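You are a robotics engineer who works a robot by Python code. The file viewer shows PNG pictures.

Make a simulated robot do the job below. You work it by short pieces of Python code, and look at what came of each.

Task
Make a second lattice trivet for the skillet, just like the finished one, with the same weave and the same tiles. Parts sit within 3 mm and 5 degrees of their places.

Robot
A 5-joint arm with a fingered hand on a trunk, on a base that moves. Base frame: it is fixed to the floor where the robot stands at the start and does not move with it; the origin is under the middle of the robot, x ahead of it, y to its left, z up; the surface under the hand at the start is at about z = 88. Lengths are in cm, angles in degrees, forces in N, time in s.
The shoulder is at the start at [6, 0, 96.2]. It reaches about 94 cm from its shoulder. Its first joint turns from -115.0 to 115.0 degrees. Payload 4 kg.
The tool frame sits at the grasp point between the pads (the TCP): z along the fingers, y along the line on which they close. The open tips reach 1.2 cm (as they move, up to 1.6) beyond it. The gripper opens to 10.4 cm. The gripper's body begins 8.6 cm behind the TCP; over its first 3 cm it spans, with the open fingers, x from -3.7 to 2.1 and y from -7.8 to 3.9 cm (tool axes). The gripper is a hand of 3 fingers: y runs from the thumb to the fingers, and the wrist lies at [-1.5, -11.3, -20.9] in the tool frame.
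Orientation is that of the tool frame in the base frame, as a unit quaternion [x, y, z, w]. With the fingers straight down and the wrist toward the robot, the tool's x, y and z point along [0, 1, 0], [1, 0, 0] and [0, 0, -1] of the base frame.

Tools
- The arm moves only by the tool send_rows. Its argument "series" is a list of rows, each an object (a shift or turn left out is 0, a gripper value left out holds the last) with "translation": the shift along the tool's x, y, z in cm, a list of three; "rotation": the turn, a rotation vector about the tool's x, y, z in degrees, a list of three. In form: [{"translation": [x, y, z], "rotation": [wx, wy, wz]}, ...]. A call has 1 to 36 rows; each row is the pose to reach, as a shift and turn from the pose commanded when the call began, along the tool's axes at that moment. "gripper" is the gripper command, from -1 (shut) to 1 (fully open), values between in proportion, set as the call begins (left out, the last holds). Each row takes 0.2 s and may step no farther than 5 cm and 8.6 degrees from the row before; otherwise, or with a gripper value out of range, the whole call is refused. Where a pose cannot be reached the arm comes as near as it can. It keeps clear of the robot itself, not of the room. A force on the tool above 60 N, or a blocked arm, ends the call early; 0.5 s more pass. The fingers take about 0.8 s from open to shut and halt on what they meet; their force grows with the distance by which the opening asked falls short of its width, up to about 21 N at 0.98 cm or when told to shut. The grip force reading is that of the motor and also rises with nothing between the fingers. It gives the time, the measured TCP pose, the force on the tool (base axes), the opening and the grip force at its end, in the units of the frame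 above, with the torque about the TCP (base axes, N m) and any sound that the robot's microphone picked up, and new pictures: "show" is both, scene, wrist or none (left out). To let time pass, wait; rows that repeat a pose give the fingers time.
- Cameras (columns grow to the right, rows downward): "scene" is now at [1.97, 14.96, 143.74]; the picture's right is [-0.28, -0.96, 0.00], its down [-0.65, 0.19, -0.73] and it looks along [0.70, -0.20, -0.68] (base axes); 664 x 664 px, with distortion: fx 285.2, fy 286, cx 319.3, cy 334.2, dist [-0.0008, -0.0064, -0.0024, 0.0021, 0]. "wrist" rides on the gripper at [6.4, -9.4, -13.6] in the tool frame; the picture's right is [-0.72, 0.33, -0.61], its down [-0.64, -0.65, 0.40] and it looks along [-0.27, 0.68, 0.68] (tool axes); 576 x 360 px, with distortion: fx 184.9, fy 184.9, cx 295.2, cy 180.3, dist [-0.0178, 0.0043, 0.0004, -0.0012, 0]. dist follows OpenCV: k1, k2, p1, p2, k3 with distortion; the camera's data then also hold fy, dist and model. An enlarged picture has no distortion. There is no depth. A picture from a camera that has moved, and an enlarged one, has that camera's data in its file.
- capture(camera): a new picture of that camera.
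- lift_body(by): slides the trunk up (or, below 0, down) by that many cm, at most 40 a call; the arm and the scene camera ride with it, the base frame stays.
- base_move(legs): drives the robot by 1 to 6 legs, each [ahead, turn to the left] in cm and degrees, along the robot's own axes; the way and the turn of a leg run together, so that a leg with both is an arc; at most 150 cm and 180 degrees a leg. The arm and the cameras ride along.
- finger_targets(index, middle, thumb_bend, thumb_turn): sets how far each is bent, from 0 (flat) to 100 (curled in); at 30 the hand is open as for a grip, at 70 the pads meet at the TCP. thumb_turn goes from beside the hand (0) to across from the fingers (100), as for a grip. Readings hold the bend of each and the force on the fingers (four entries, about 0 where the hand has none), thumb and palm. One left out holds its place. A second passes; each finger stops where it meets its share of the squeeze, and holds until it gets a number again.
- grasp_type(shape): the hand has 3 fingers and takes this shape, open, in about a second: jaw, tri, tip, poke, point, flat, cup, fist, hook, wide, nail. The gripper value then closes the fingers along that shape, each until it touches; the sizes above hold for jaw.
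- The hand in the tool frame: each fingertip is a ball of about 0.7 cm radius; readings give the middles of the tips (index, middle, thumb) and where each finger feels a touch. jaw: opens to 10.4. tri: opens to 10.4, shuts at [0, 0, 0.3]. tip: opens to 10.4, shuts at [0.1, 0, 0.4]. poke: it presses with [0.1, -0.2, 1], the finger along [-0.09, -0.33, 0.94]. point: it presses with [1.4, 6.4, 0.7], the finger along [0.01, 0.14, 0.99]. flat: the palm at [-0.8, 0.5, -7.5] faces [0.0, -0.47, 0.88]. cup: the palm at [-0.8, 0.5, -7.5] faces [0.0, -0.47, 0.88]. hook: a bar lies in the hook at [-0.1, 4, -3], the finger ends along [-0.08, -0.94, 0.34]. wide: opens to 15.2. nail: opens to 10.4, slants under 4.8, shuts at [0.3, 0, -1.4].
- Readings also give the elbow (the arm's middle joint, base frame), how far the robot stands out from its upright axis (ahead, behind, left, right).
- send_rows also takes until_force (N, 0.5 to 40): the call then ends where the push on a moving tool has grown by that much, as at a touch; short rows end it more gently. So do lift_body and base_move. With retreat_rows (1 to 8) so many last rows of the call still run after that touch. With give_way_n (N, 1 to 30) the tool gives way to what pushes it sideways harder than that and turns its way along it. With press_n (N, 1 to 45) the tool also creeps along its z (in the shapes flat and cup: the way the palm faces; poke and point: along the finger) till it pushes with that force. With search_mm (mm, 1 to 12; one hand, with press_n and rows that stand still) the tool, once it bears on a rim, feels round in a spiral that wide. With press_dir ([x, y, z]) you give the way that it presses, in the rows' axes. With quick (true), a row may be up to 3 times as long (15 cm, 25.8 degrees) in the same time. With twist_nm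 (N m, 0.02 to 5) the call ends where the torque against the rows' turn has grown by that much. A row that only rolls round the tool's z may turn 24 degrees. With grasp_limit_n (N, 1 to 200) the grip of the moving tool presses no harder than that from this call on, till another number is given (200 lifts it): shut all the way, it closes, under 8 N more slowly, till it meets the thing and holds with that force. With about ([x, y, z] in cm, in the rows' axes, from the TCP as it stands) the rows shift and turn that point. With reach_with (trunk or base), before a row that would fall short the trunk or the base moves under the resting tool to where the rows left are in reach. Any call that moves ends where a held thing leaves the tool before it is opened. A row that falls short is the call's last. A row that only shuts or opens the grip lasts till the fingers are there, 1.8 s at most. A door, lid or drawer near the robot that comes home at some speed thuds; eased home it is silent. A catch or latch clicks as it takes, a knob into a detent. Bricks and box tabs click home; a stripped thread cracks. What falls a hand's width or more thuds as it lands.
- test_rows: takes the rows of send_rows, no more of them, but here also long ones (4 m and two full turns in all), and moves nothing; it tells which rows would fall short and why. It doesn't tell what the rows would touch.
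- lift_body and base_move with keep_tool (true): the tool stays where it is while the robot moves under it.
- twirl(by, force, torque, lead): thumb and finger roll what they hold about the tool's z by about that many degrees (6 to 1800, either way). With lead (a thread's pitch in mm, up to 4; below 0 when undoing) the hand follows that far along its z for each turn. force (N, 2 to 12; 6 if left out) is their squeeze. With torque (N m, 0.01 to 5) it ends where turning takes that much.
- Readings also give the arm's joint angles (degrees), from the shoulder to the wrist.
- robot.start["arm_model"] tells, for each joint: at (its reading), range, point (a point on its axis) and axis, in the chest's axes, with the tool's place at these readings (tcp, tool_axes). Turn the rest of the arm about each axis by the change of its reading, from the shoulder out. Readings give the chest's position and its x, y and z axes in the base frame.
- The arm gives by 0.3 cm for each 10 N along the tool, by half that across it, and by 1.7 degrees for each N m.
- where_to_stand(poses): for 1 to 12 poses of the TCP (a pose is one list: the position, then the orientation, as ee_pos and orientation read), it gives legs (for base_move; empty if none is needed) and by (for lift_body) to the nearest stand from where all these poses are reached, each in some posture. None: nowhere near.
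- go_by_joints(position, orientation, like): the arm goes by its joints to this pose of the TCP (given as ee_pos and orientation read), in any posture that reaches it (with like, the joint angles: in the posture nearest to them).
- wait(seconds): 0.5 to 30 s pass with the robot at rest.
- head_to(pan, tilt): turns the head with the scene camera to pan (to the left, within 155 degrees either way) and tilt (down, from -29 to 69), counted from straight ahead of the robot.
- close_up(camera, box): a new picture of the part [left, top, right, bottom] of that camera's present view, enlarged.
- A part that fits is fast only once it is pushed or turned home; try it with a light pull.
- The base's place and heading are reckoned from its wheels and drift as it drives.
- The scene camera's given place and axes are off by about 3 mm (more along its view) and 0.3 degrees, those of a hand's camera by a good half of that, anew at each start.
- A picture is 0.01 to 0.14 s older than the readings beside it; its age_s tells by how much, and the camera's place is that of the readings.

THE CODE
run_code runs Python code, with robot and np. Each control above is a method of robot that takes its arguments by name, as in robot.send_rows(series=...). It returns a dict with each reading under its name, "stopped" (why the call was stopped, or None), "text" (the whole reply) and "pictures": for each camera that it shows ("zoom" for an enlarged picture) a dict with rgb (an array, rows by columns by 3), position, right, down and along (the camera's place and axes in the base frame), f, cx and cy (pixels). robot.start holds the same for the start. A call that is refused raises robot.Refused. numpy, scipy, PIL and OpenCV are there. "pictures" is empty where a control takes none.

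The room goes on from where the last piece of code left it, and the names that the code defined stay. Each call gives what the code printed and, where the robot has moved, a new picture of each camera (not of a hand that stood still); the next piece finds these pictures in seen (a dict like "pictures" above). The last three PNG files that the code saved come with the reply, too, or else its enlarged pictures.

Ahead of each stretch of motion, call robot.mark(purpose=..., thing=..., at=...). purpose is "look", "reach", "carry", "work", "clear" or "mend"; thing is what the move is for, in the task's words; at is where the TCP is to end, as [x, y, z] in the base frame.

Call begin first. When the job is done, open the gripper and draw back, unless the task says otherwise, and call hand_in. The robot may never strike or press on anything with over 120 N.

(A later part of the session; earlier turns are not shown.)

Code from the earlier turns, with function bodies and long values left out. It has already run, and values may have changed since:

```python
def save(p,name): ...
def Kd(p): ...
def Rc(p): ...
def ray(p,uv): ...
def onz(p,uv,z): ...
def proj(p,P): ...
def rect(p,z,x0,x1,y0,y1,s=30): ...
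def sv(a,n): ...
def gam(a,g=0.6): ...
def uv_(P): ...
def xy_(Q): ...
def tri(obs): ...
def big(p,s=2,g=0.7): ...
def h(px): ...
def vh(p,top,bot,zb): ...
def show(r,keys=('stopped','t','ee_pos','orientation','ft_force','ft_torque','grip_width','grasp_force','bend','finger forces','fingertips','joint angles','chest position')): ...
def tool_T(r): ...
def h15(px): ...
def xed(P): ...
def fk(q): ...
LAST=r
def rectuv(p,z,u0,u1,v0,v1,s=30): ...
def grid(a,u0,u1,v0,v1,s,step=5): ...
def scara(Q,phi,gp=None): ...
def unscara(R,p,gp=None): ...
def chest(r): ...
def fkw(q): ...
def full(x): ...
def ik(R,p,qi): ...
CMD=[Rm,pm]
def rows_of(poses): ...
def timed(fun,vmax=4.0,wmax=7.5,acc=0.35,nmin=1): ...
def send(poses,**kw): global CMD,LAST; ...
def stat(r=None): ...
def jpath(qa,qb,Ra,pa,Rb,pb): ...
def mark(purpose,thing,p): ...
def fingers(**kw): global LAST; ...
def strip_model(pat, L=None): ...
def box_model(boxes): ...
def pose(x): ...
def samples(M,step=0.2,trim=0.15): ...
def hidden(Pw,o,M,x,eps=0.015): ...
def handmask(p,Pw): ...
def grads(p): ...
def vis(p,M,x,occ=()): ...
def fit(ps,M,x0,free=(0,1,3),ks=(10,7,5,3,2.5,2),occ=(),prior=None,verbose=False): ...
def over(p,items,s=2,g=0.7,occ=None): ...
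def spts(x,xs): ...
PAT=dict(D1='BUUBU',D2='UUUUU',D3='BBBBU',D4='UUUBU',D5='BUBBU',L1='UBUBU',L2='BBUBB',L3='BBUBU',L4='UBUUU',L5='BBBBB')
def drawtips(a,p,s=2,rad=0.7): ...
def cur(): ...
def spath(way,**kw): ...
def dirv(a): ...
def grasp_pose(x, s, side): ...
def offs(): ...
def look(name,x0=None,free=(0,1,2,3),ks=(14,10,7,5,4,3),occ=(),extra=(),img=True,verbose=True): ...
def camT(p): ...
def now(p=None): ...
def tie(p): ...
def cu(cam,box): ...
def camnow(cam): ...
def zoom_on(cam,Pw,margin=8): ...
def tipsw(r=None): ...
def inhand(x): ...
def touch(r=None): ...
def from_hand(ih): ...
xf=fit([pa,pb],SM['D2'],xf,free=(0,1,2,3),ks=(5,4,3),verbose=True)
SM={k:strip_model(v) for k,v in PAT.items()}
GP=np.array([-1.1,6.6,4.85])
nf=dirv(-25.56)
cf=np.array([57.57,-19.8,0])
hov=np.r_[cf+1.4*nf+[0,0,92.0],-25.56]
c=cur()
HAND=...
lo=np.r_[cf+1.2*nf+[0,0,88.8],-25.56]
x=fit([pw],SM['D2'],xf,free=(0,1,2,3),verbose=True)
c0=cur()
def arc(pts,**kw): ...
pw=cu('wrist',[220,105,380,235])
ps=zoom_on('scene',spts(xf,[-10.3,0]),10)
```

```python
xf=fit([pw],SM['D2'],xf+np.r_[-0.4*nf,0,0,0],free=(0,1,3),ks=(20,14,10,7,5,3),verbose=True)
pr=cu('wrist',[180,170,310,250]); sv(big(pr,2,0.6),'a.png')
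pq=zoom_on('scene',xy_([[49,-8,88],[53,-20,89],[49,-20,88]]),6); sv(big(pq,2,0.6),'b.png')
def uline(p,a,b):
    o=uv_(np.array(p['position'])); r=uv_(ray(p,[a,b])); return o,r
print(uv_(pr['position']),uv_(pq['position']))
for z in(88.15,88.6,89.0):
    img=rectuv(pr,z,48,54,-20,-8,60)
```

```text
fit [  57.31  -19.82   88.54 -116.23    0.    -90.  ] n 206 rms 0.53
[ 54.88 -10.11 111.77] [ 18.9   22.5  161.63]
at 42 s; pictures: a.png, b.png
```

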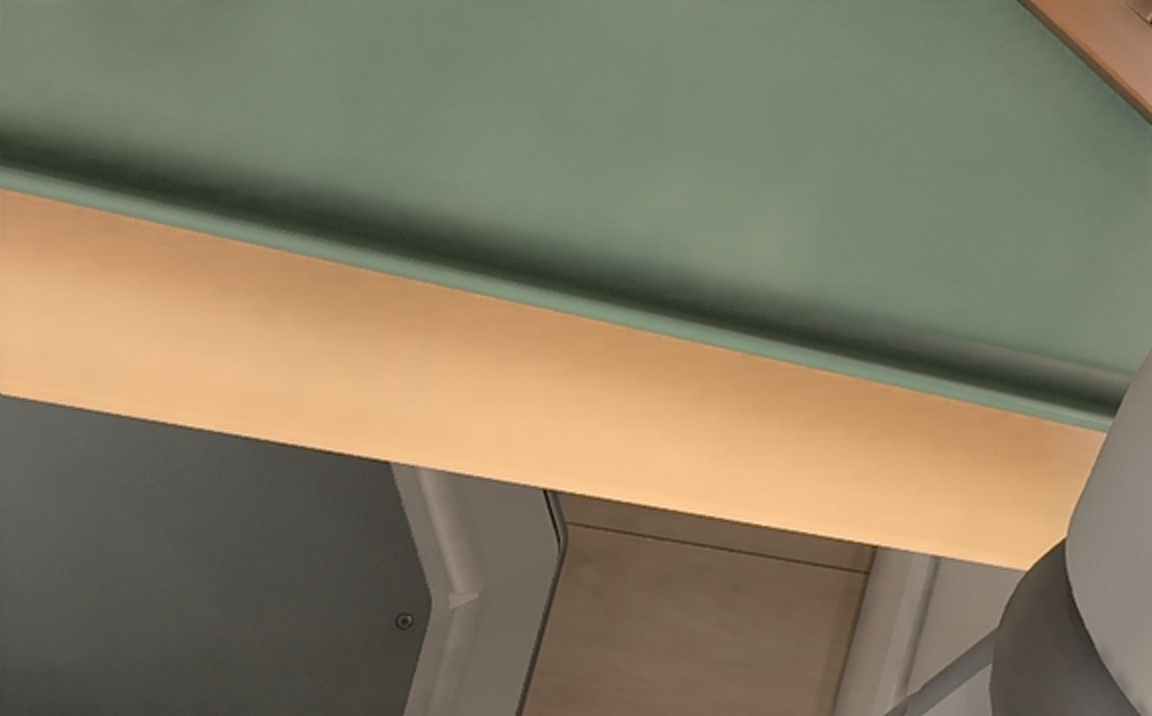

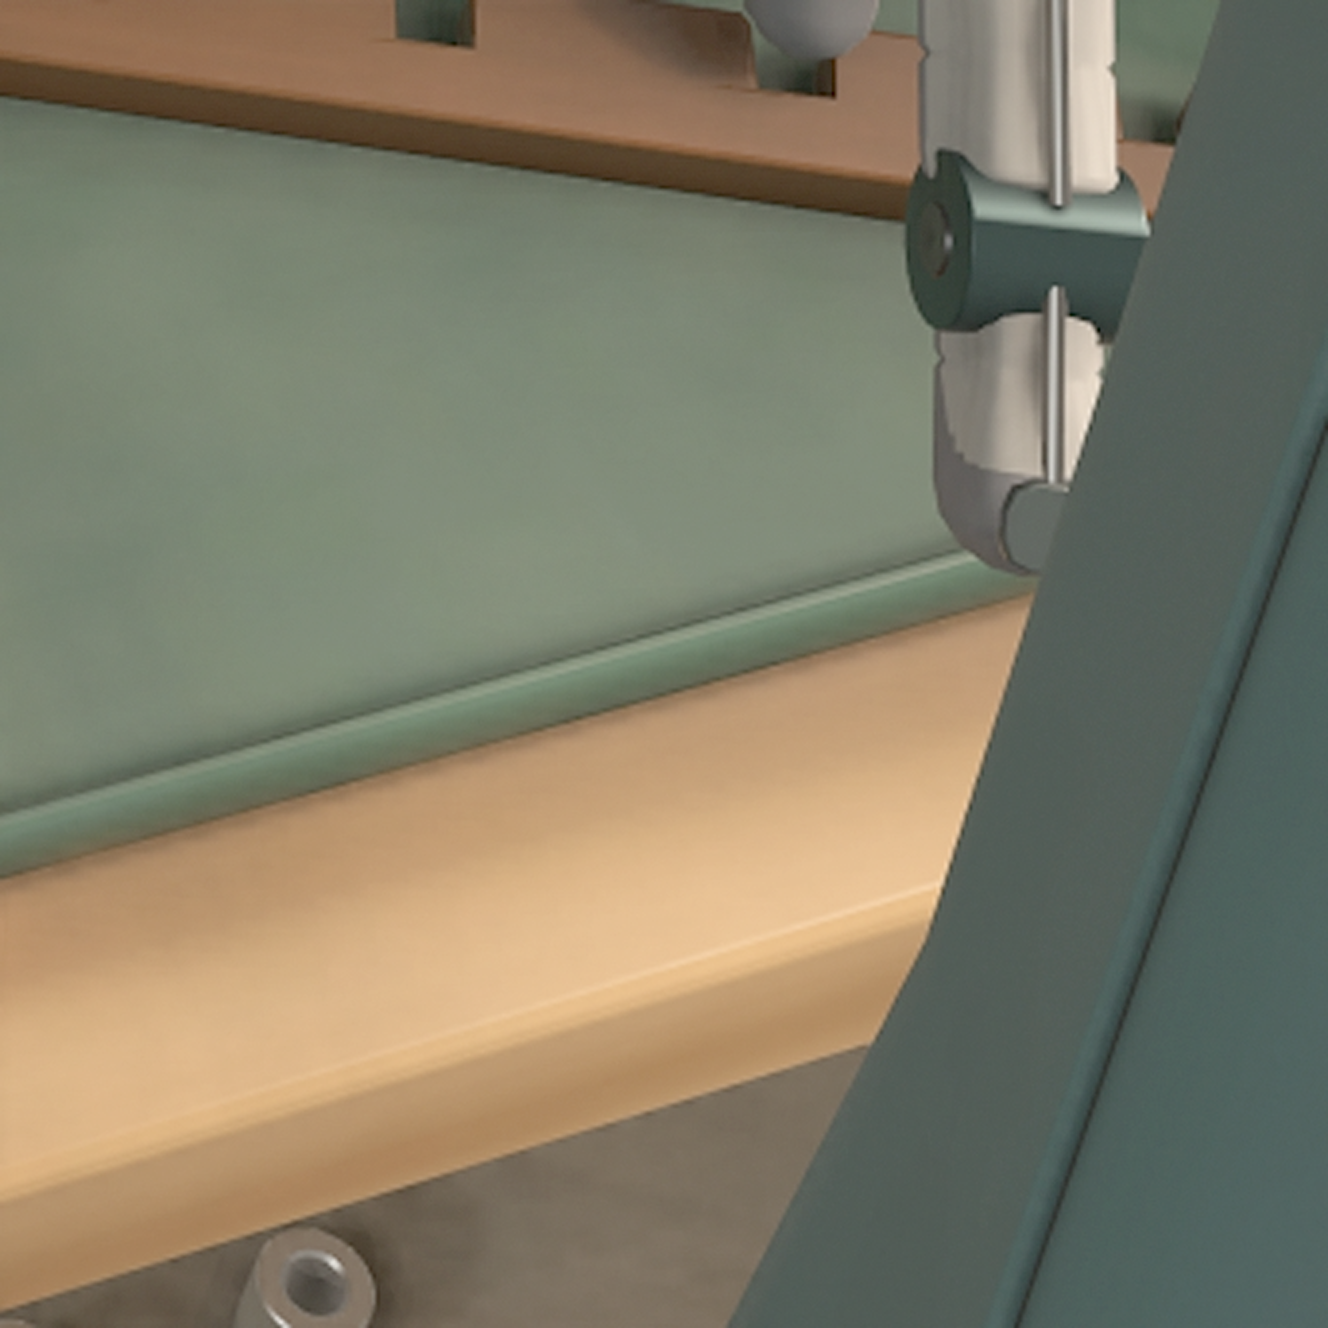

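```python
for z in(88.6,88.9,89.2,89.5):
    print(z,'wrist inner',uv_(onz(pr,h([[0,167],[1100,413]]),z))[:,:2].round(2).tolist(),'outer',uv_(onz(pr,h([[0,190],[1100,432]]),z))[:,:2].round(2).tolist(),'scene inner',uv_(onz(pq,h([[0,806],[960,548]]),z))[:,:2].round(2).tolist())
print(uv_(onz(pq,h([[0,876],[1030,592]]),88.0)))
xs=fit([ps],SM['D2'],xf,free=(0,1),ks=(20,14,10,7,5,3),verbose=True)
R,t=pose(xf); print(uv_(np.array([[10.25,0,-2],[10.25,0,0],[-10.25,0,-2]])@R.T+t))
```

```text
88.6 wrist inner [[50.87, -4.7], [50.61, -19.98]] outer [[50.59, -4.77], [50.33, -20.06]] scene inner [[51.09, -7.09], [50.85, -18.47]]
88.9 wrist inner [[50.92, -4.77], [50.67, -19.85]] outer [[50.64, -4.84], [50.39, -19.93]] scene inner [[50.96, -6.97], [50.72, -18.3]]
89.2 wrist inner [[50.97, -4.84], [50.72, -19.73]] outer [[50.7, -4.91], [50.44, -19.8]] scene inner [[50.83, -6.85], [50.59, -18.14]]
89.5 wrist inner [[51.02, -4.91], [50.78, -19.6]] outer [[50.75, -4.97], [50.5, -19.68]] scene inner [[50.7, -6.73], [50.46, -17.97]]
[[ 50.63  -6.97  88.  ]
 [ 50.43 -19.25  88.  ]]
fit [  57.17  -20.07   88.54 -116.23    0.    -90.  ] n 248 rms 0.64
[[ 50.99 -28.13  88.54]
 [ 52.78 -29.01  88.54]
 [ 60.05  -9.74  88.54]]
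at 42 s; pictures: none, as the robot has not moved
```

```python
nf=dirv(xf[3]+90); sf=dirv(xf[3]); zt=c0[2]+0.05
base=np.r_[np.array([xf[0],xf[1],zt])+8*sf+0.11*nf,xf[3]+90]   # GP is 0.11 behind the ball's middle
def P_(a,b): return base+np.r_[a*nf+[0,0,b],0]
mark('mend','fallen dark strip',scara(base[:3],base[3])[1])
send(spath([cur(),P_(1.0,1.3),P_(1.1,0.4),P_(0.95,0.0)],vmax=1.5))
send(spath([cur(),P_(0.55-0.55,0.0)],vmax=0.25,acc=0.2),until_force=3); stat(); print(touch())
pw=cu('wrist',[220,80,380,220]); x=fit([pw],SM['D2'],xf+np.r_[-0.3*nf,-2,0,0],free=(0,1,3),ks=(25,20,14,10,7,5,3),verbose=True)
R,t=pose(x); print(uv_(np.array([[10.25,0,-2],[10.25,0,0],[-10.25,0,-2]])@R.T+t)); print(inhand(x))
sv(drawtips(over(pw,[(SM['D2'],x)],g=0.6),pw),'a.png')
```

```text
STOPPED stopped in row 9: the force on the tool changed by as much as was asked; the commanded pose now lies on the row's line, as far along as the tool got
t 46.5 grip [ 53.92 -27.05  89.06] phi -26.05 tilt [-0.28  0.08] cmd [ 53.92 -27.05  89.06] -26.05 F [0.4, 1.2, -1.0] q [49.8, 26.7, 0.0, 114.2, 0.0, 39.3, -24.0] chest z 114.05
  bend [6.0, 17.0, 33.0, 99.0] ff [0.0, 0.0, 0.0, 0.1, 0.0, 0.1] tips [[1.01, 8.18, 3.97], [-1.23, 6.72, 4.66], [0.04, -4.84, -3.52]]
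None
fit [  57.08  -19.87   88.54 -117.09    0.    -90.  ] n 301 rms 1.04
[[ 50.63 -28.09  88.54]
 [ 52.41 -29.    88.54]
 [ 59.97  -9.84  88.54]]
(array([[-1.  ,  0.  , -0.02],
       [-0.02,  0.01,  1.  ],
       [ 0.  ,  1.  , -0.01]]), array([6.74, 6.29, 5.37]))
at 47 s; pictures: scene, wrist, a.png
```

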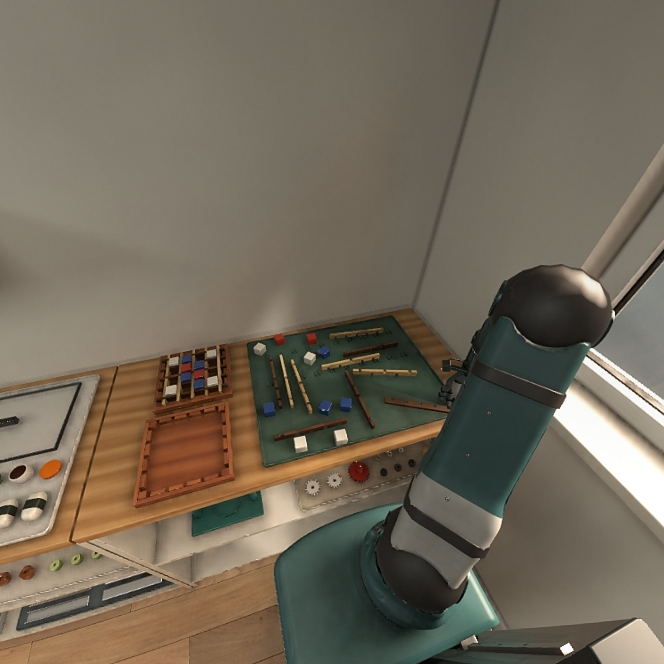

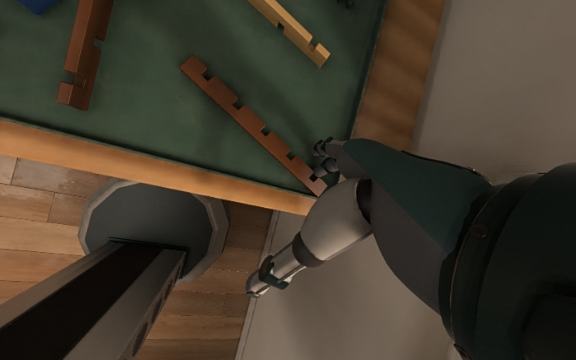

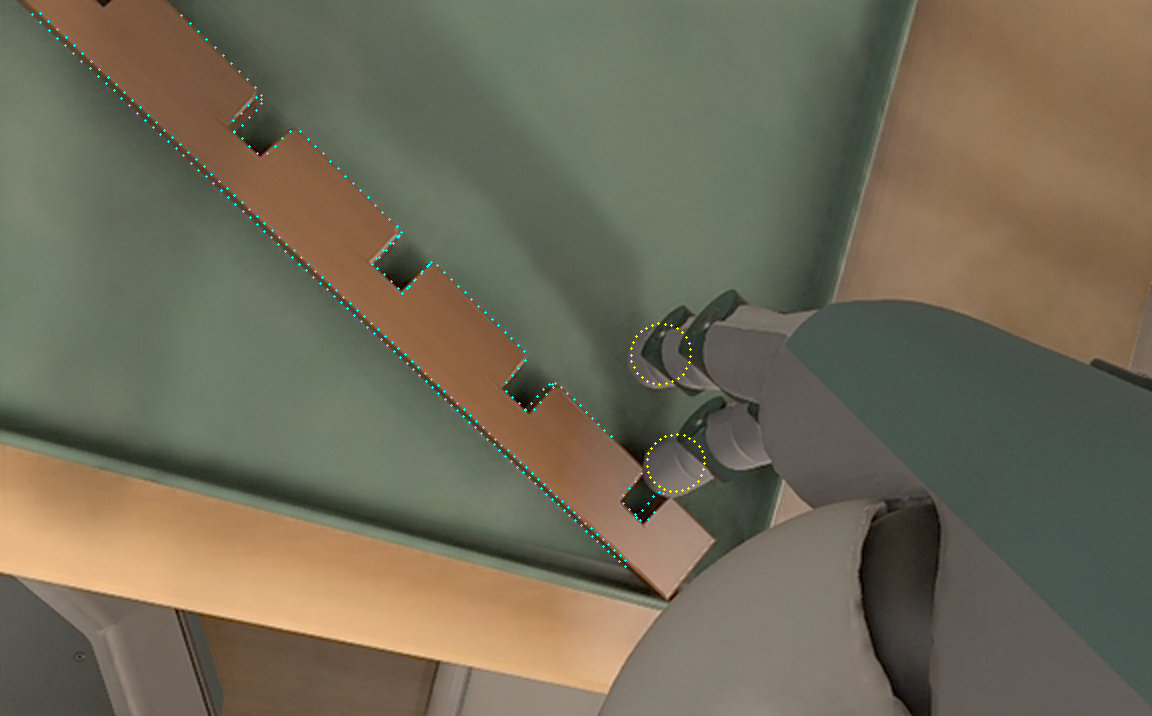

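```python
xf=x; nf=dirv(-26.5); c0=cur()
mark('mend','fallen dark strip',CMD[1]-0.7*xy_(nf)+[0,0,1.24])
send(arc([(0.12,0.02),(0.24,0.49),(0.45,0.91),(0.72,1.24)],vmax=0.15,acc=0.15),until_force=8); stat(); print(touch())
pw=cu('wrist',[220,80,380,220]); sv(drawtips(big(pw,2,0.6),pw),'a.png')
ps=zoom_on('scene',spts(xf,[-10.3,10.3]),10); sv(big(ps,1.5,0.6),'b.png')
```

```text
t 50.1 grip [ 53.19 -26.85  90.21] phi -26.11 tilt [-0.11  0.04] cmd [ 53.27 -26.73  90.3 ] -26.05 F [0.8, 0.5, -0.6] q [50.3, 24.5, 0.0, 115.4, 0.0, 40.1, -24.5] chest z 114.05
  bend [6.0, 17.0, 33.0, 100.0] ff [0.1, 0.0, 0.0, 0.0, 0.0, 0.1] tips [[1.01, 8.18, 3.97], [-1.16, 6.52, 4.85], [0.04, -4.84, -3.52]]
None
at 50 s; pictures: scene, wrist, a.png, b.png
```

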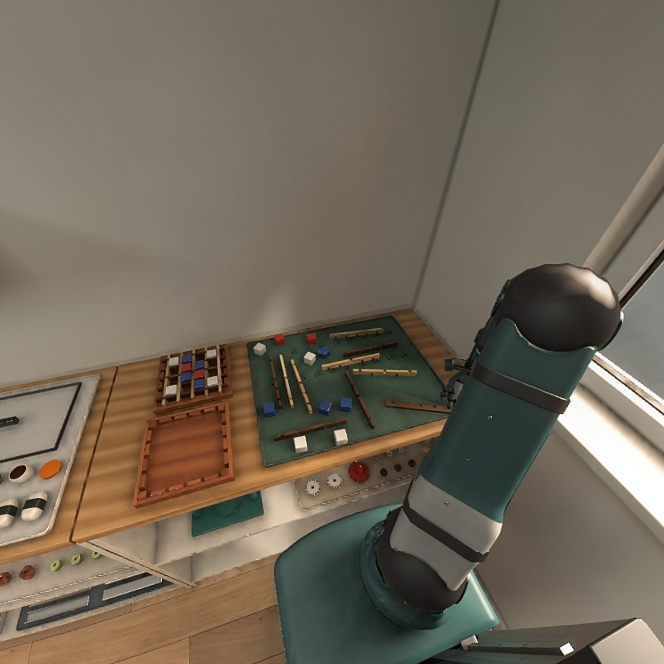

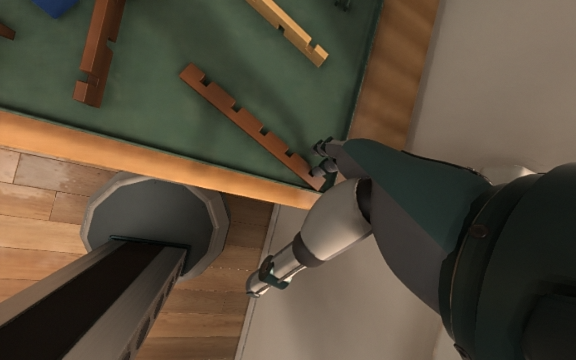

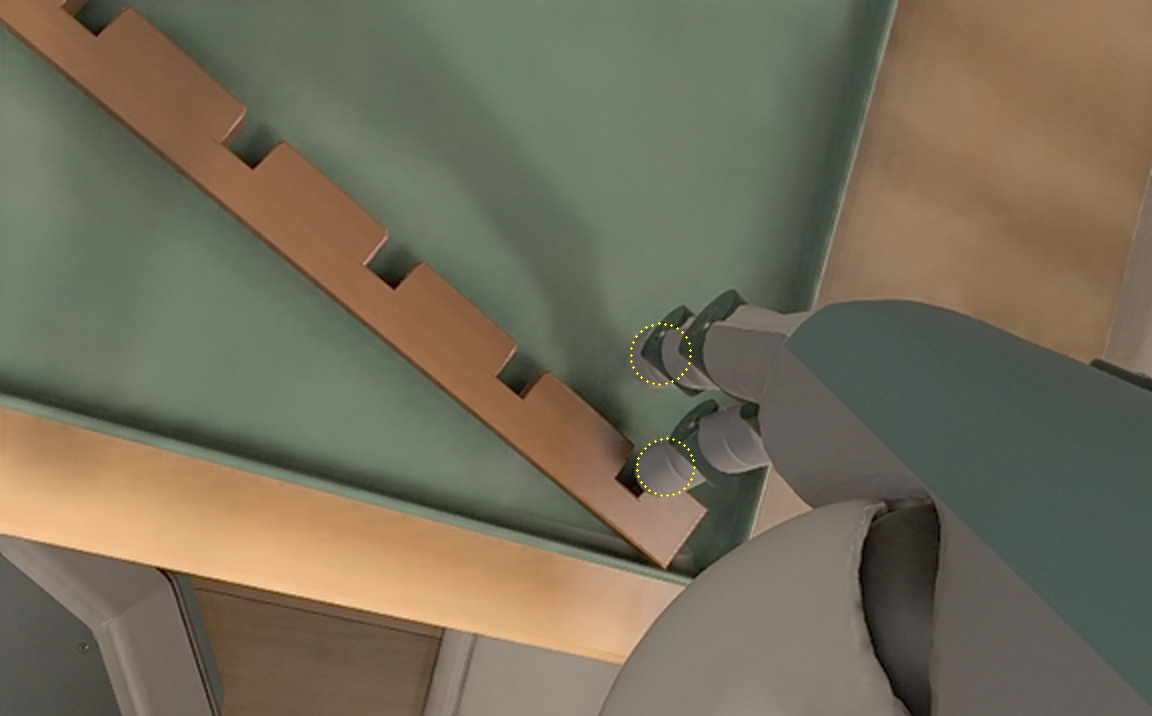

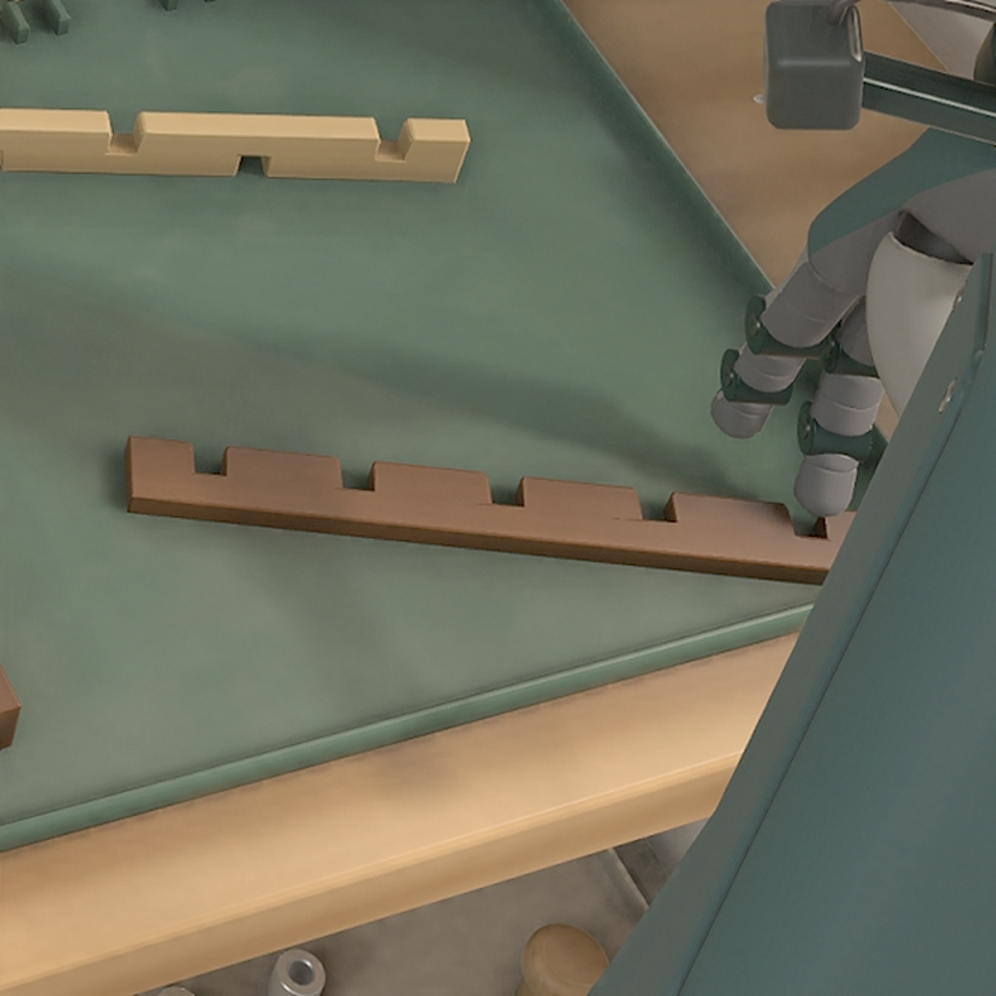

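```python
xf=fit([pw],SM['D2'],xf+np.r_[-0.6,0.2,0,4,0,0],free=(0,1,3),ks=(30,25,20,14,10,7,5,3),verbose=True)
R,t=pose(xf); piv=uv_(np.array([10.25,0,-2])@R.T+t); print(piv)
zt=89.2
def onstrip(yaw,s,a):
    # fingertip place: s along the strip, a behind its top face, strip pivoted about its right corner
    n=dirv(yaw+90); sd=dirv(yaw); q=piv+(s-10.25)*sd+(2.0+a)*n
    return np.r_[q[:2],zt,yaw+90]
y0=xf[3]; end=onstrip(-91,-2,0.75)
mark('mend','fallen dark strip',scara(end[:3],end[3])[1])
send(spath([cur(),cur()+np.r_[1.0*nf,0]+[0,0,0.3,0],onstrip(y0,-2,1.5)+[0,0,0.8,0],onstrip(y0,-2,1.1)],vmax=2.0))
send(spath([cur()]+[onstrip(y,-2,0.8) for y in np.linspace(y0,-93,4)],vmax=0.6,acc=0.3)); stat(); print(touch())
pw=cu('wrist',[200,80,380,230]); 
c=cur(); x0=np.array([piv[0]+2+10.25*np.sin(np.radians(3)),piv[1]+10.15,88.54,-93,0,-90])
xf=fit([pw],SM['D2'],x0,free=(0,1,3),ks=(25,20,14,10,7,5,3),verbose=True); print(inhand(xf))
sv(drawtips(over(pw,[(SM['D2'],xf)],g=0.6),pw),'a.png')
```

```text
fit [  56.67  -19.44   88.54 -113.6     0.    -90.  ] n 322 rms 1.13
[ 50.73 -28.03  88.54]
t 55.1 grip [ 54.12 -15.75  89.17] phi -3.03 tilt [ 0.09 -0.11] cmd [ 54.17 -15.94  89.2 ] -3.00 F [0.3, 0.1, -0.5] q [39.7, 18.1, 0.0, 128.4, 0.0, 33.4, -37.0] chest z 114.05
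  bend [6.0, 17.0, 33.0, 100.0] ff [0.0, 0.1, 0.0, 0.0, 0.2, 0.0] tips [[1.01, 8.18, 3.97], [-1.16, 6.52, 4.85], [0.04, -4.84, -3.52]]
None
fit [ 52.79 -18.36  88.54 -90.87   0.   -90.  ] n 170 rms 0.72
(array([[-1.  , -0.  ,  0.04],
       [ 0.04,  0.  ,  1.  ],
       [-0.  ,  1.  , -0.  ]]), array([-3.59,  5.35,  5.51]))
at 55 s; pictures: scene, wrist, a.png
```

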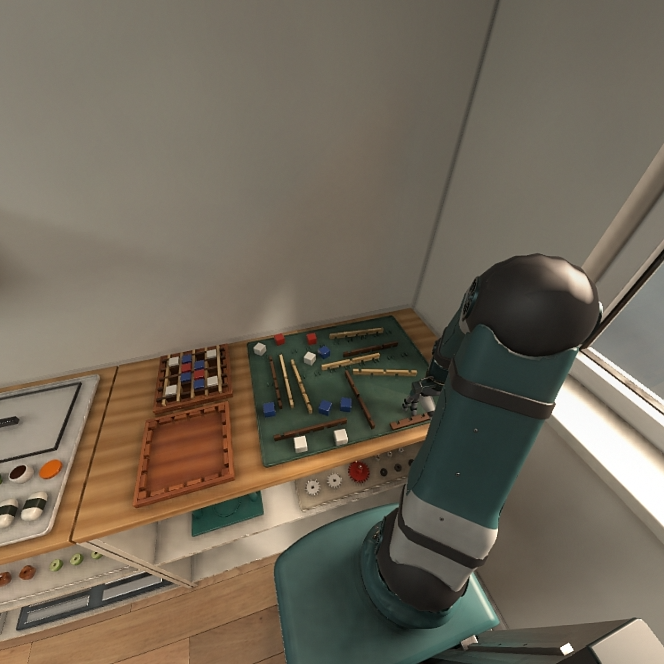

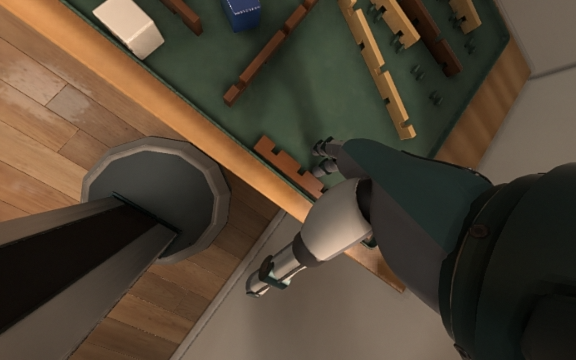

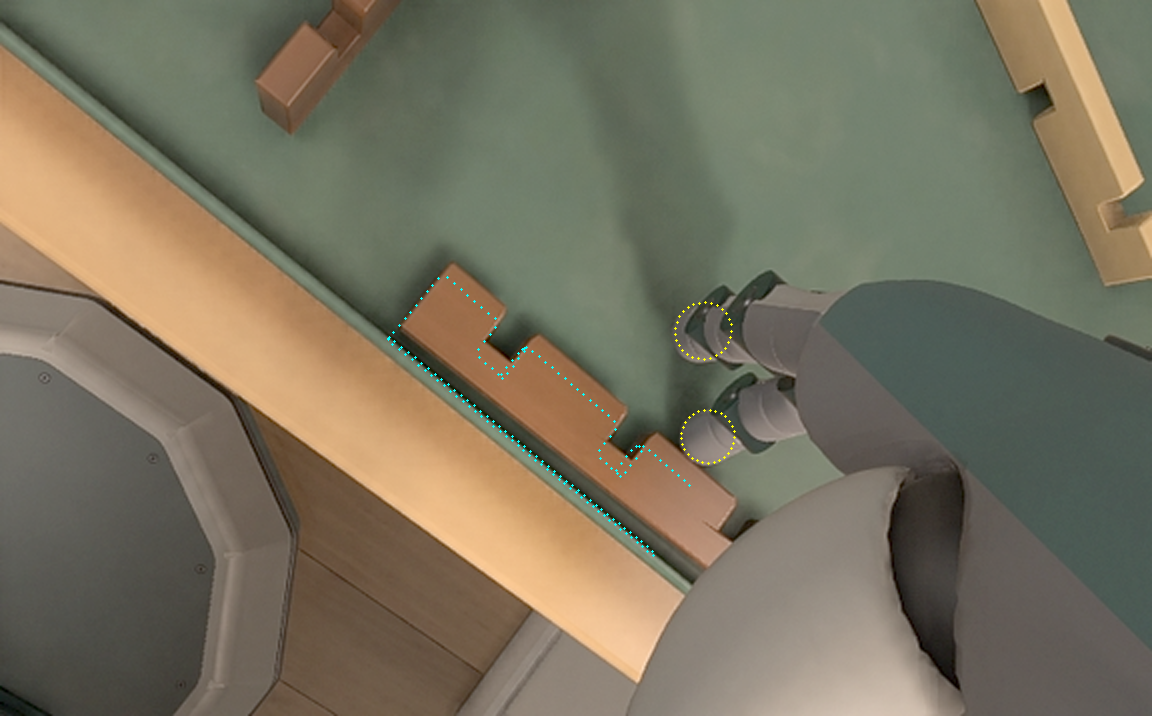

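```python
nf=dirv(-1)
def step(a,b,n=2):
    c=cur(); t=c+np.r_[-a*nf+[0,0,b],0]
    send([scara((c+(t-c)*k/n)[:3],t[3]) for k in range(1,n+1)]); f=LAST['finger forces'][1]
    print('step',a,b,'->',cur()[:3],'f',f,'F',uv_(np.array(LAST['ft_force'])),touch(),xed(LAST['fingertips'])[1]); return f
mark('mend','fallen dark strip',CMD[1]-0.9*xy_(nf))
f=step(0.6,0,3)
for i in range(5):
    if f>2.5: break
    f=step(0.12,0,1)
pw=cu('wrist',[240,120,360,210]); sv(drawtips(big(pw,2,0.6),pw),'a.png')
```

```text
step 0.6 0 -> [ 53.57 -15.93  89.2 ] f 0.6 F [-0.07 -0.12  1.4 ] [None, [-1.02, 5.96, 5.02], None] [-1.16  6.52  4.85]
step 0.12 0 -> [ 53.45 -15.93  89.2 ] f 1.0 F [ 1.2 -0.6  0. ] [None, [-1.1, 6.08, 5.04], None] [-1.1   6.58  4.77]
step 0.12 0 -> [ 53.33 -15.93  89.2 ] f 2.9 F [2.74 0.23 1.  ] [None, [-1.03, 6.17, 4.99], None] [-1.07  6.58  4.88]
at 57 s; pictures: scene, wrist, a.png
```

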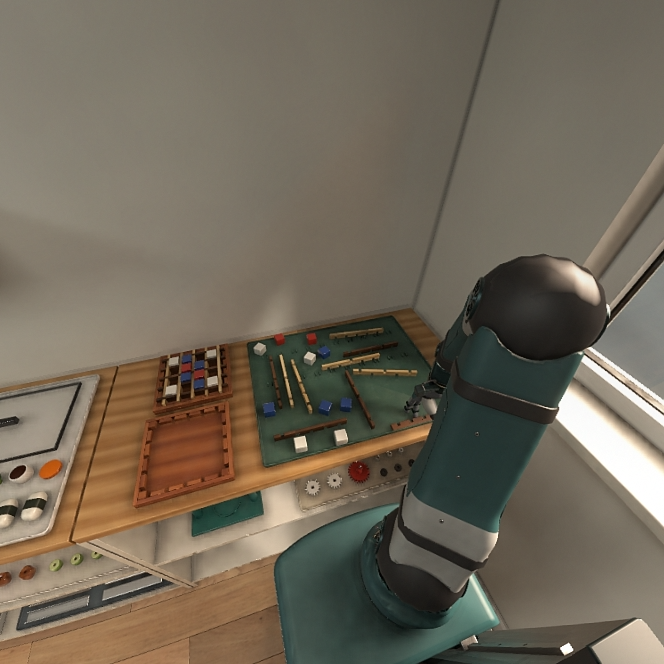

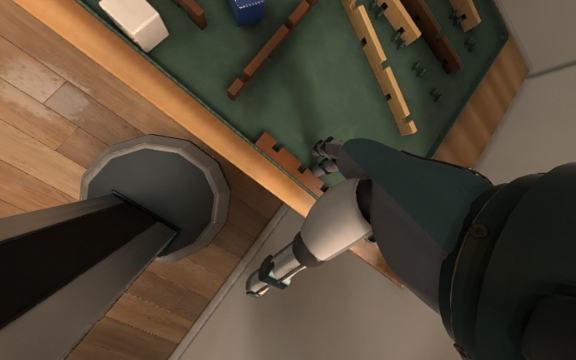

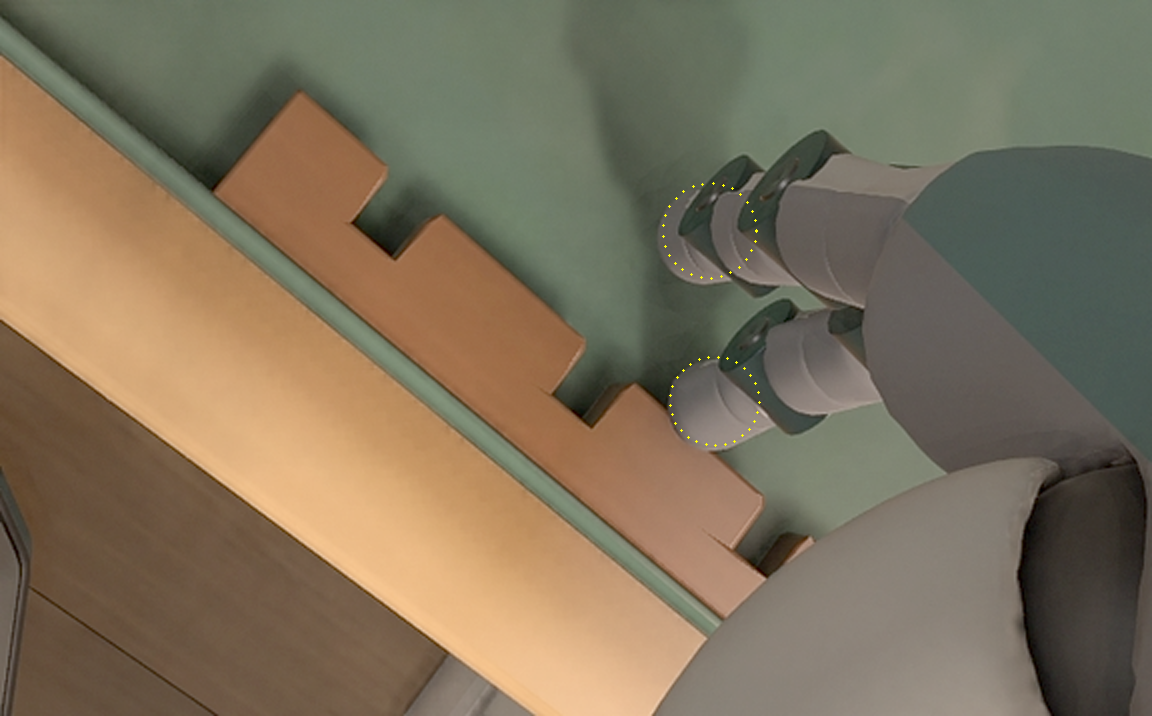

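```python
mark('mend','fallen dark strip',CMD[1]-0.6*xy_(nf)+[0,0,1.0])
for b,a0 in((0.25,0.08),(0.25,0.08),(0.25,0.1),(0.25,0.14)):
    f=step(a0+np.clip((3.0-f)/20,-0.1,0.12),b,2)
pw=cu('wrist',[240,120,360,210]); sv(drawtips(big(pw,2,0.6),pw),'a.png')
ps=zoom_on('scene',spts(xf,[-10.3,0]),10); sv(big(ps,1.5,0.6),'b.png')
```

```text
step 0.085 0.25 -> [ 53.24 -15.93  89.45] f 4.5 F [ 3.46 -0.51  3.7 ] [None, [-1.12, 6.15, 5.28], None] [-1.19  6.39  4.81]
step 0.0050000000000000044 0.25 -> [ 53.24 -15.93  89.7 ] f 0.0 F [ 0.15 -0.17  0.9 ] None [-1.03  6.69  4.82]
step 0.22 0.25 -> [ 53.02 -15.92  89.95] f 0.0 F [ 0.85 -0.08  0.  ] None [-1.1   6.55  4.77]
step 0.26 0.25 -> [ 52.76 -15.92  90.2 ] f 0.1 F [ 0.49 -0.28  0.3 ] None [-1.1   6.55  4.77]
at 61 s; pictures: scene, wrist, a.png, b.png
```

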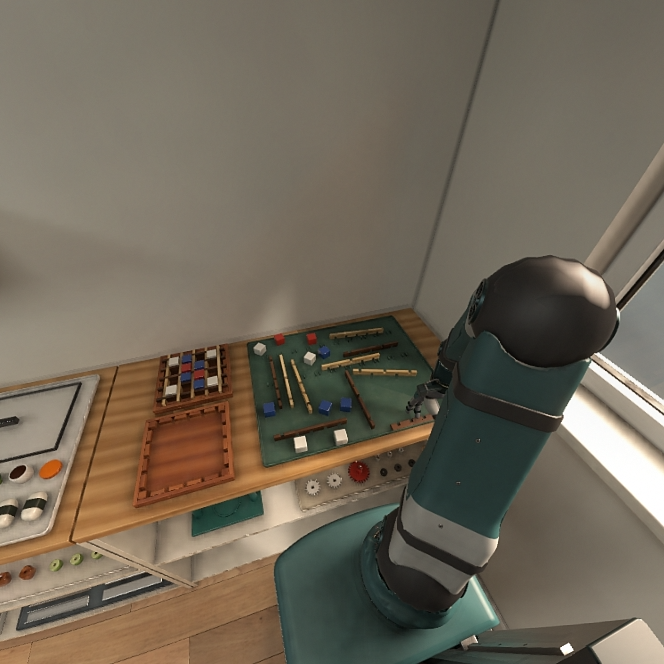

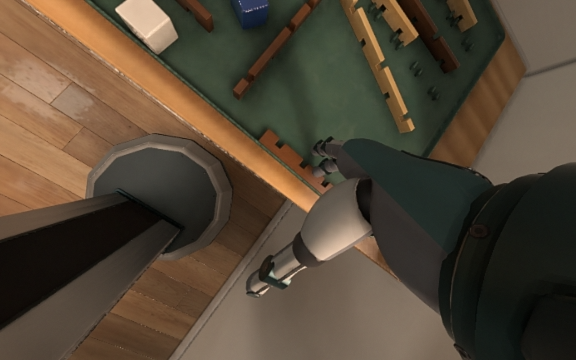

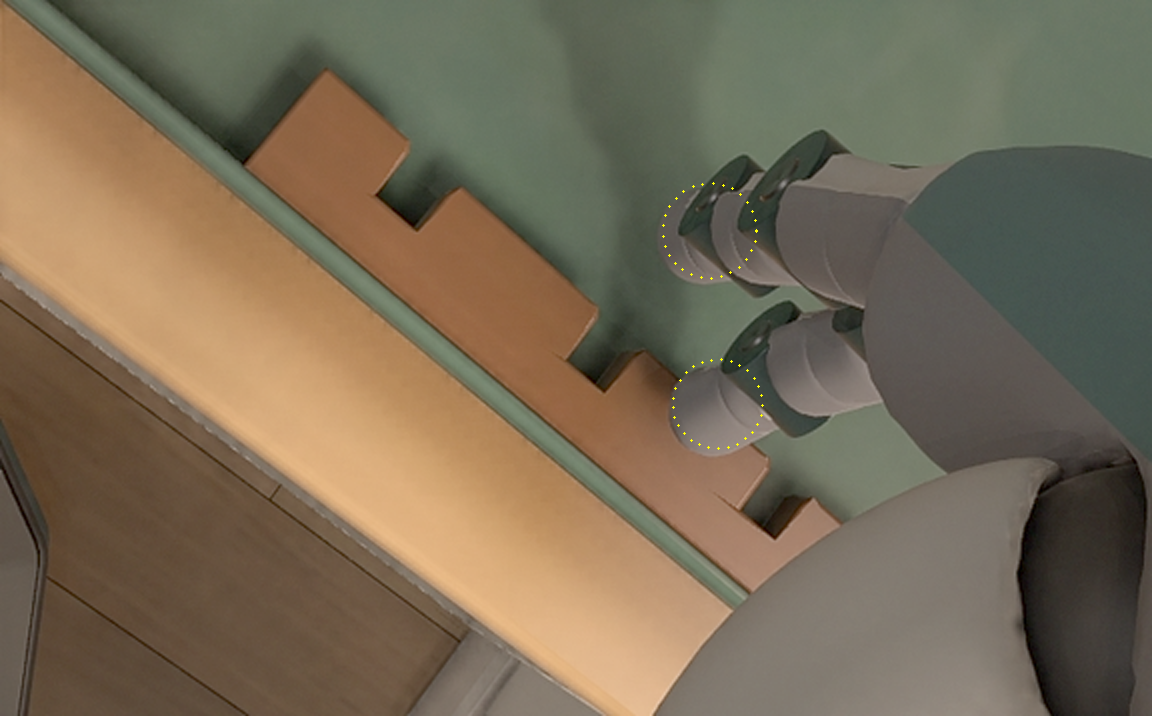

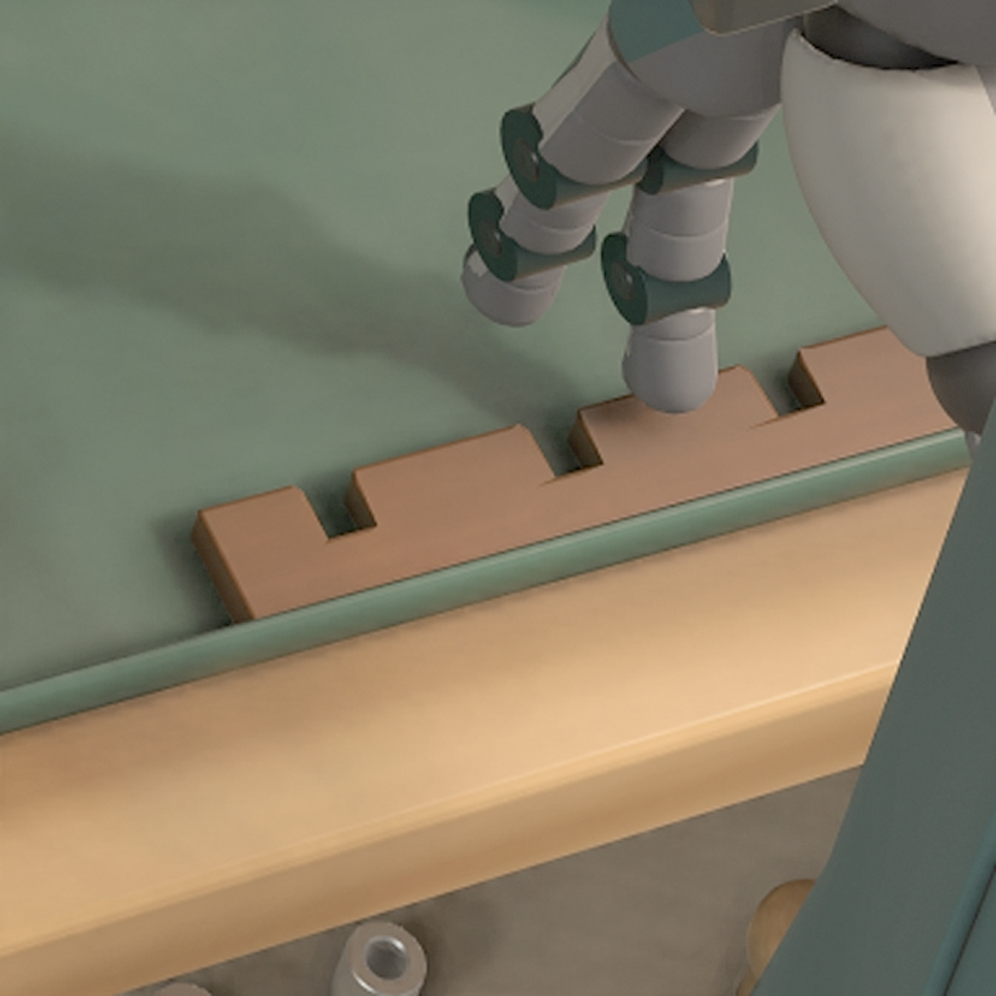

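```python
c=cur(); GPo=GP.copy(); GP=np.array([-1.1,9.05,5.07])
tg=np.array([54.3,-16.3,90.2,89.0])
mark('mend','fallen dark strip',scara(tg[:3],tg[3])[1])
c=cur()
send(spath([c,c+[0,0,1.5,6],(c+tg)/2+[0,0,2,0],tg+[0,0,0.8,0]]))
r=fingers(index=42,middle=0); stat()
HAND_S=HAND.copy()
send(spath([cur(),tg-[0,0,1.0,0]],vmax=0.8)); stat()
for i in range(6):
    nf=dirv(-1); f=step(0,-0.15,1)
    if f>1.5: break
pw=cu('wrist',[250,90,400,200]); sv(drawtips(big(pw,2,0.6),pw),'a.png')
```

```text
t 65.7 grip [ 54.1  -16.34  91.05] phi 89.15 tilt [-0.08  0.23] cmd [ 54.3 -16.3  91. ] 89.00 F [0.01, 0.01, 0.01] q [42.5, 23.5, 0.0, 115.0, 0.0, 41.7, -131.9] chest z 114.05
  bend [36.0, 0.0, 34.0, 99.0] ff [0.0, 0.0, 0.0, 0.1, 0.0, 0.0] tips [[0.72, 3.86, 3.33], [-1.08, 9.58, 4.89], [0.04, -4.84, -3.52]]
t 67.0 grip [ 54.26 -16.25  89.44] phi 89.15 tilt [-0.08  0.23] cmd [ 54.3 -16.3  89.2] 89.00 F [0.6, 0.6, 0.2] q [42.5, 25.5, 0.0, 115.3, 0.0, 39.3, -131.8] chest z 114.05
  bend [42.0, 0.0, 34.0, 99.0] ff [0.0, 0.0, 0.0, 0.0, 0.0, 0.0] tips [[0.65, 3.27, 2.98], [-1.16, 9.71, 4.73], [0.04, -4.84, -3.52]]
step 0 -0.15 -> [ 54.3  -16.3   89.05] f 0.1 F [0.29 0.08 1.1 ] None [-1.16  9.71  4.73]
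step 0 -0.15 -> [ 54.3 -16.3  88.9] f 0.1 F [-0.04  1.65  0.6 ] None [-1.16  9.71  4.73]
step 0 -0.15 -> [ 54.3  -16.3   88.75] f 0.0 F [ 0.66 -0.13  0.9 ] None [-1.16  9.71  4.73]
step 0 -0.15 -> [ 54.3 -16.3  88.6] f 1.6 F [-0.52 -0.76  2.  ] [None, [-1.15, 9.81, 5.4], None] [-1.16  9.71  4.73]
at 69 s; pictures: scene, wrist, a.png
```

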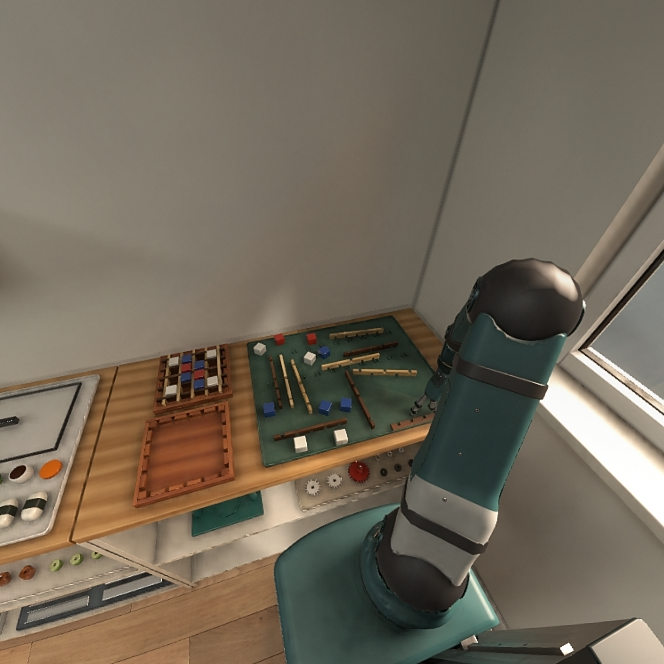

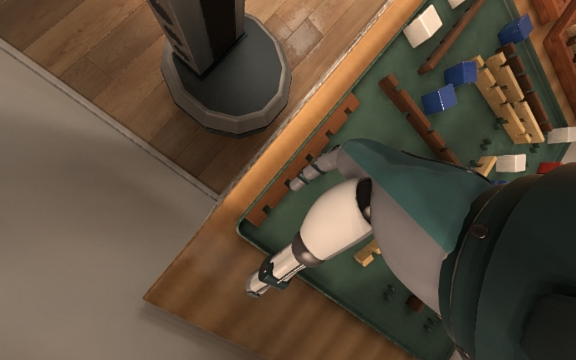

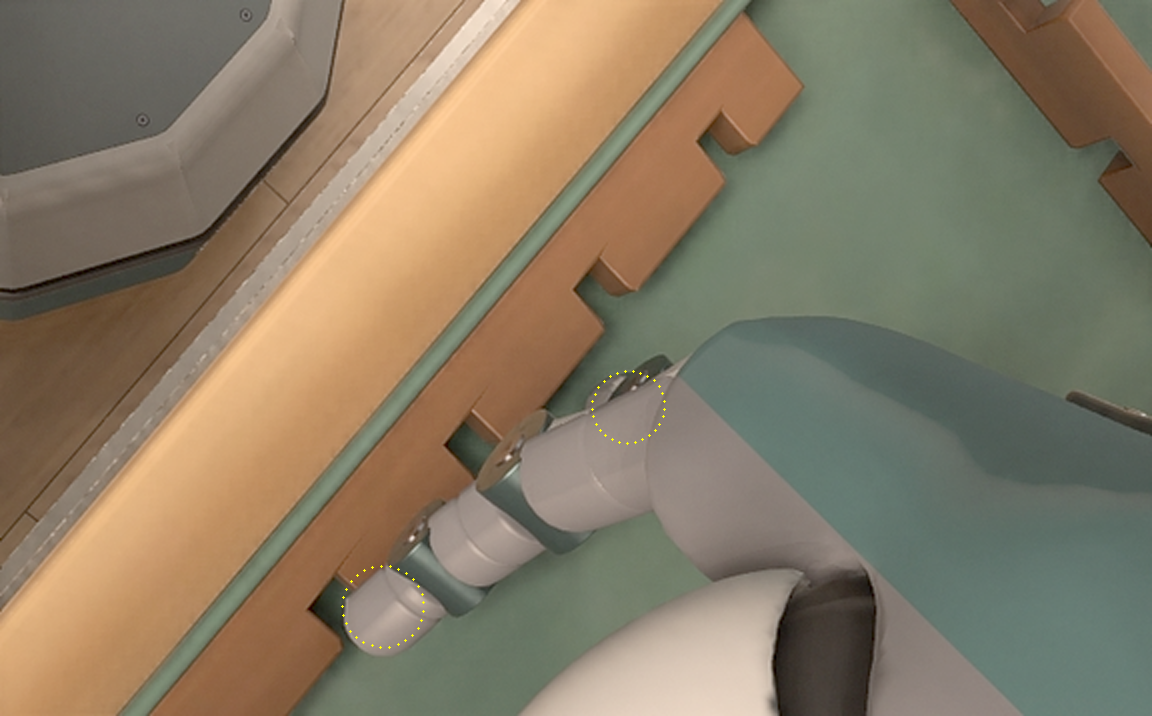

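```python
c=cur(); t=c+np.r_[-0.55*nf,0]+[0,0,-0.05,0]
mark('mend','fallen dark strip',CMD[1]-1.1*xy_(nf))
r=send([scara((c+(t-c)*k/3)[:3],t[3]) for k in (1,2,3,3,3)]); print(r.get('mean force'),uv_(np.array(r['mean force'])),r['finger forces'],touch())
f=step(0.3,0.1,2)
for i in range(5):
    if f>3.0: break
    f=step(0.12,0,1)
```

```text
[0.31, -0.71, 0.48] [ 0.49 -0.6   0.48] [0.1, 0.1, 0.0, 0.0, 0.0, 0.0] None
step 0.3 0.1 -> [ 53.45 -16.29  88.65] f 3.7 F [1.  0.9 1.8] [None, [-0.77, 9.36, 5.26], None] [-1.14  8.96  4.87]
at 72 s; pictures: scene, wrist
```

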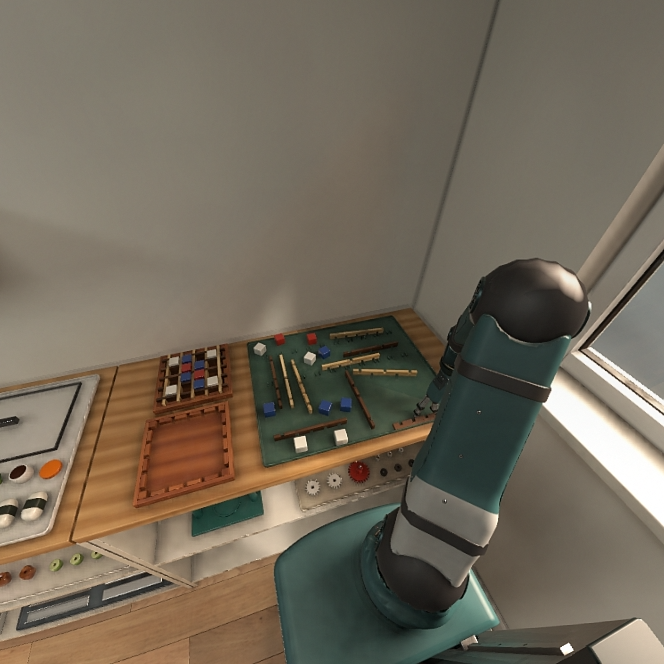

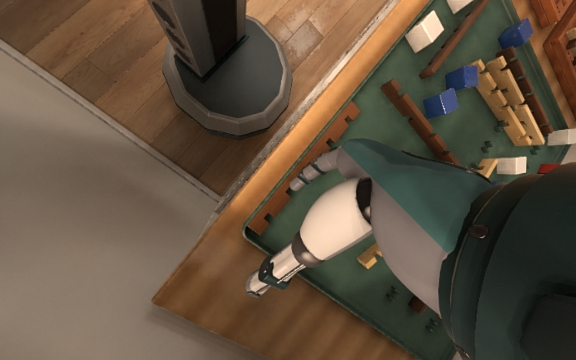

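```python
stat()
pw=cu('wrist',[280,110,380,180]); sv(drawtips(big(pw,2,0.6),pw),'a.png')
ps=zoom_on('scene',spts(xf,[-10.3,0]),10); sv(drawtips(big(ps,2,0.6),ps),'b.png')
```

```text
t 71.7 grip [ 53.55 -16.35  88.84] phi 88.86 tilt [-0.23  0.21] cmd [ 53.45 -16.29  88.65] 89.00 F [1.2, 0.6, 1.8] q [43.2, 25.5, 0.0, 116.6, 0.0, 38.3, -132.4] chest z 114.06
  bend [42.0, 4.0, 34.0, 99.0] ff [0.0, 3.7, 0.1, 0.0, 0.1, 0.0] tips [[0.65, 3.27, 2.98], [-1.14, 8.96, 4.87], [0.04, -4.84, -3.52]]
at 72 s; pictures: a.png, b.png
```

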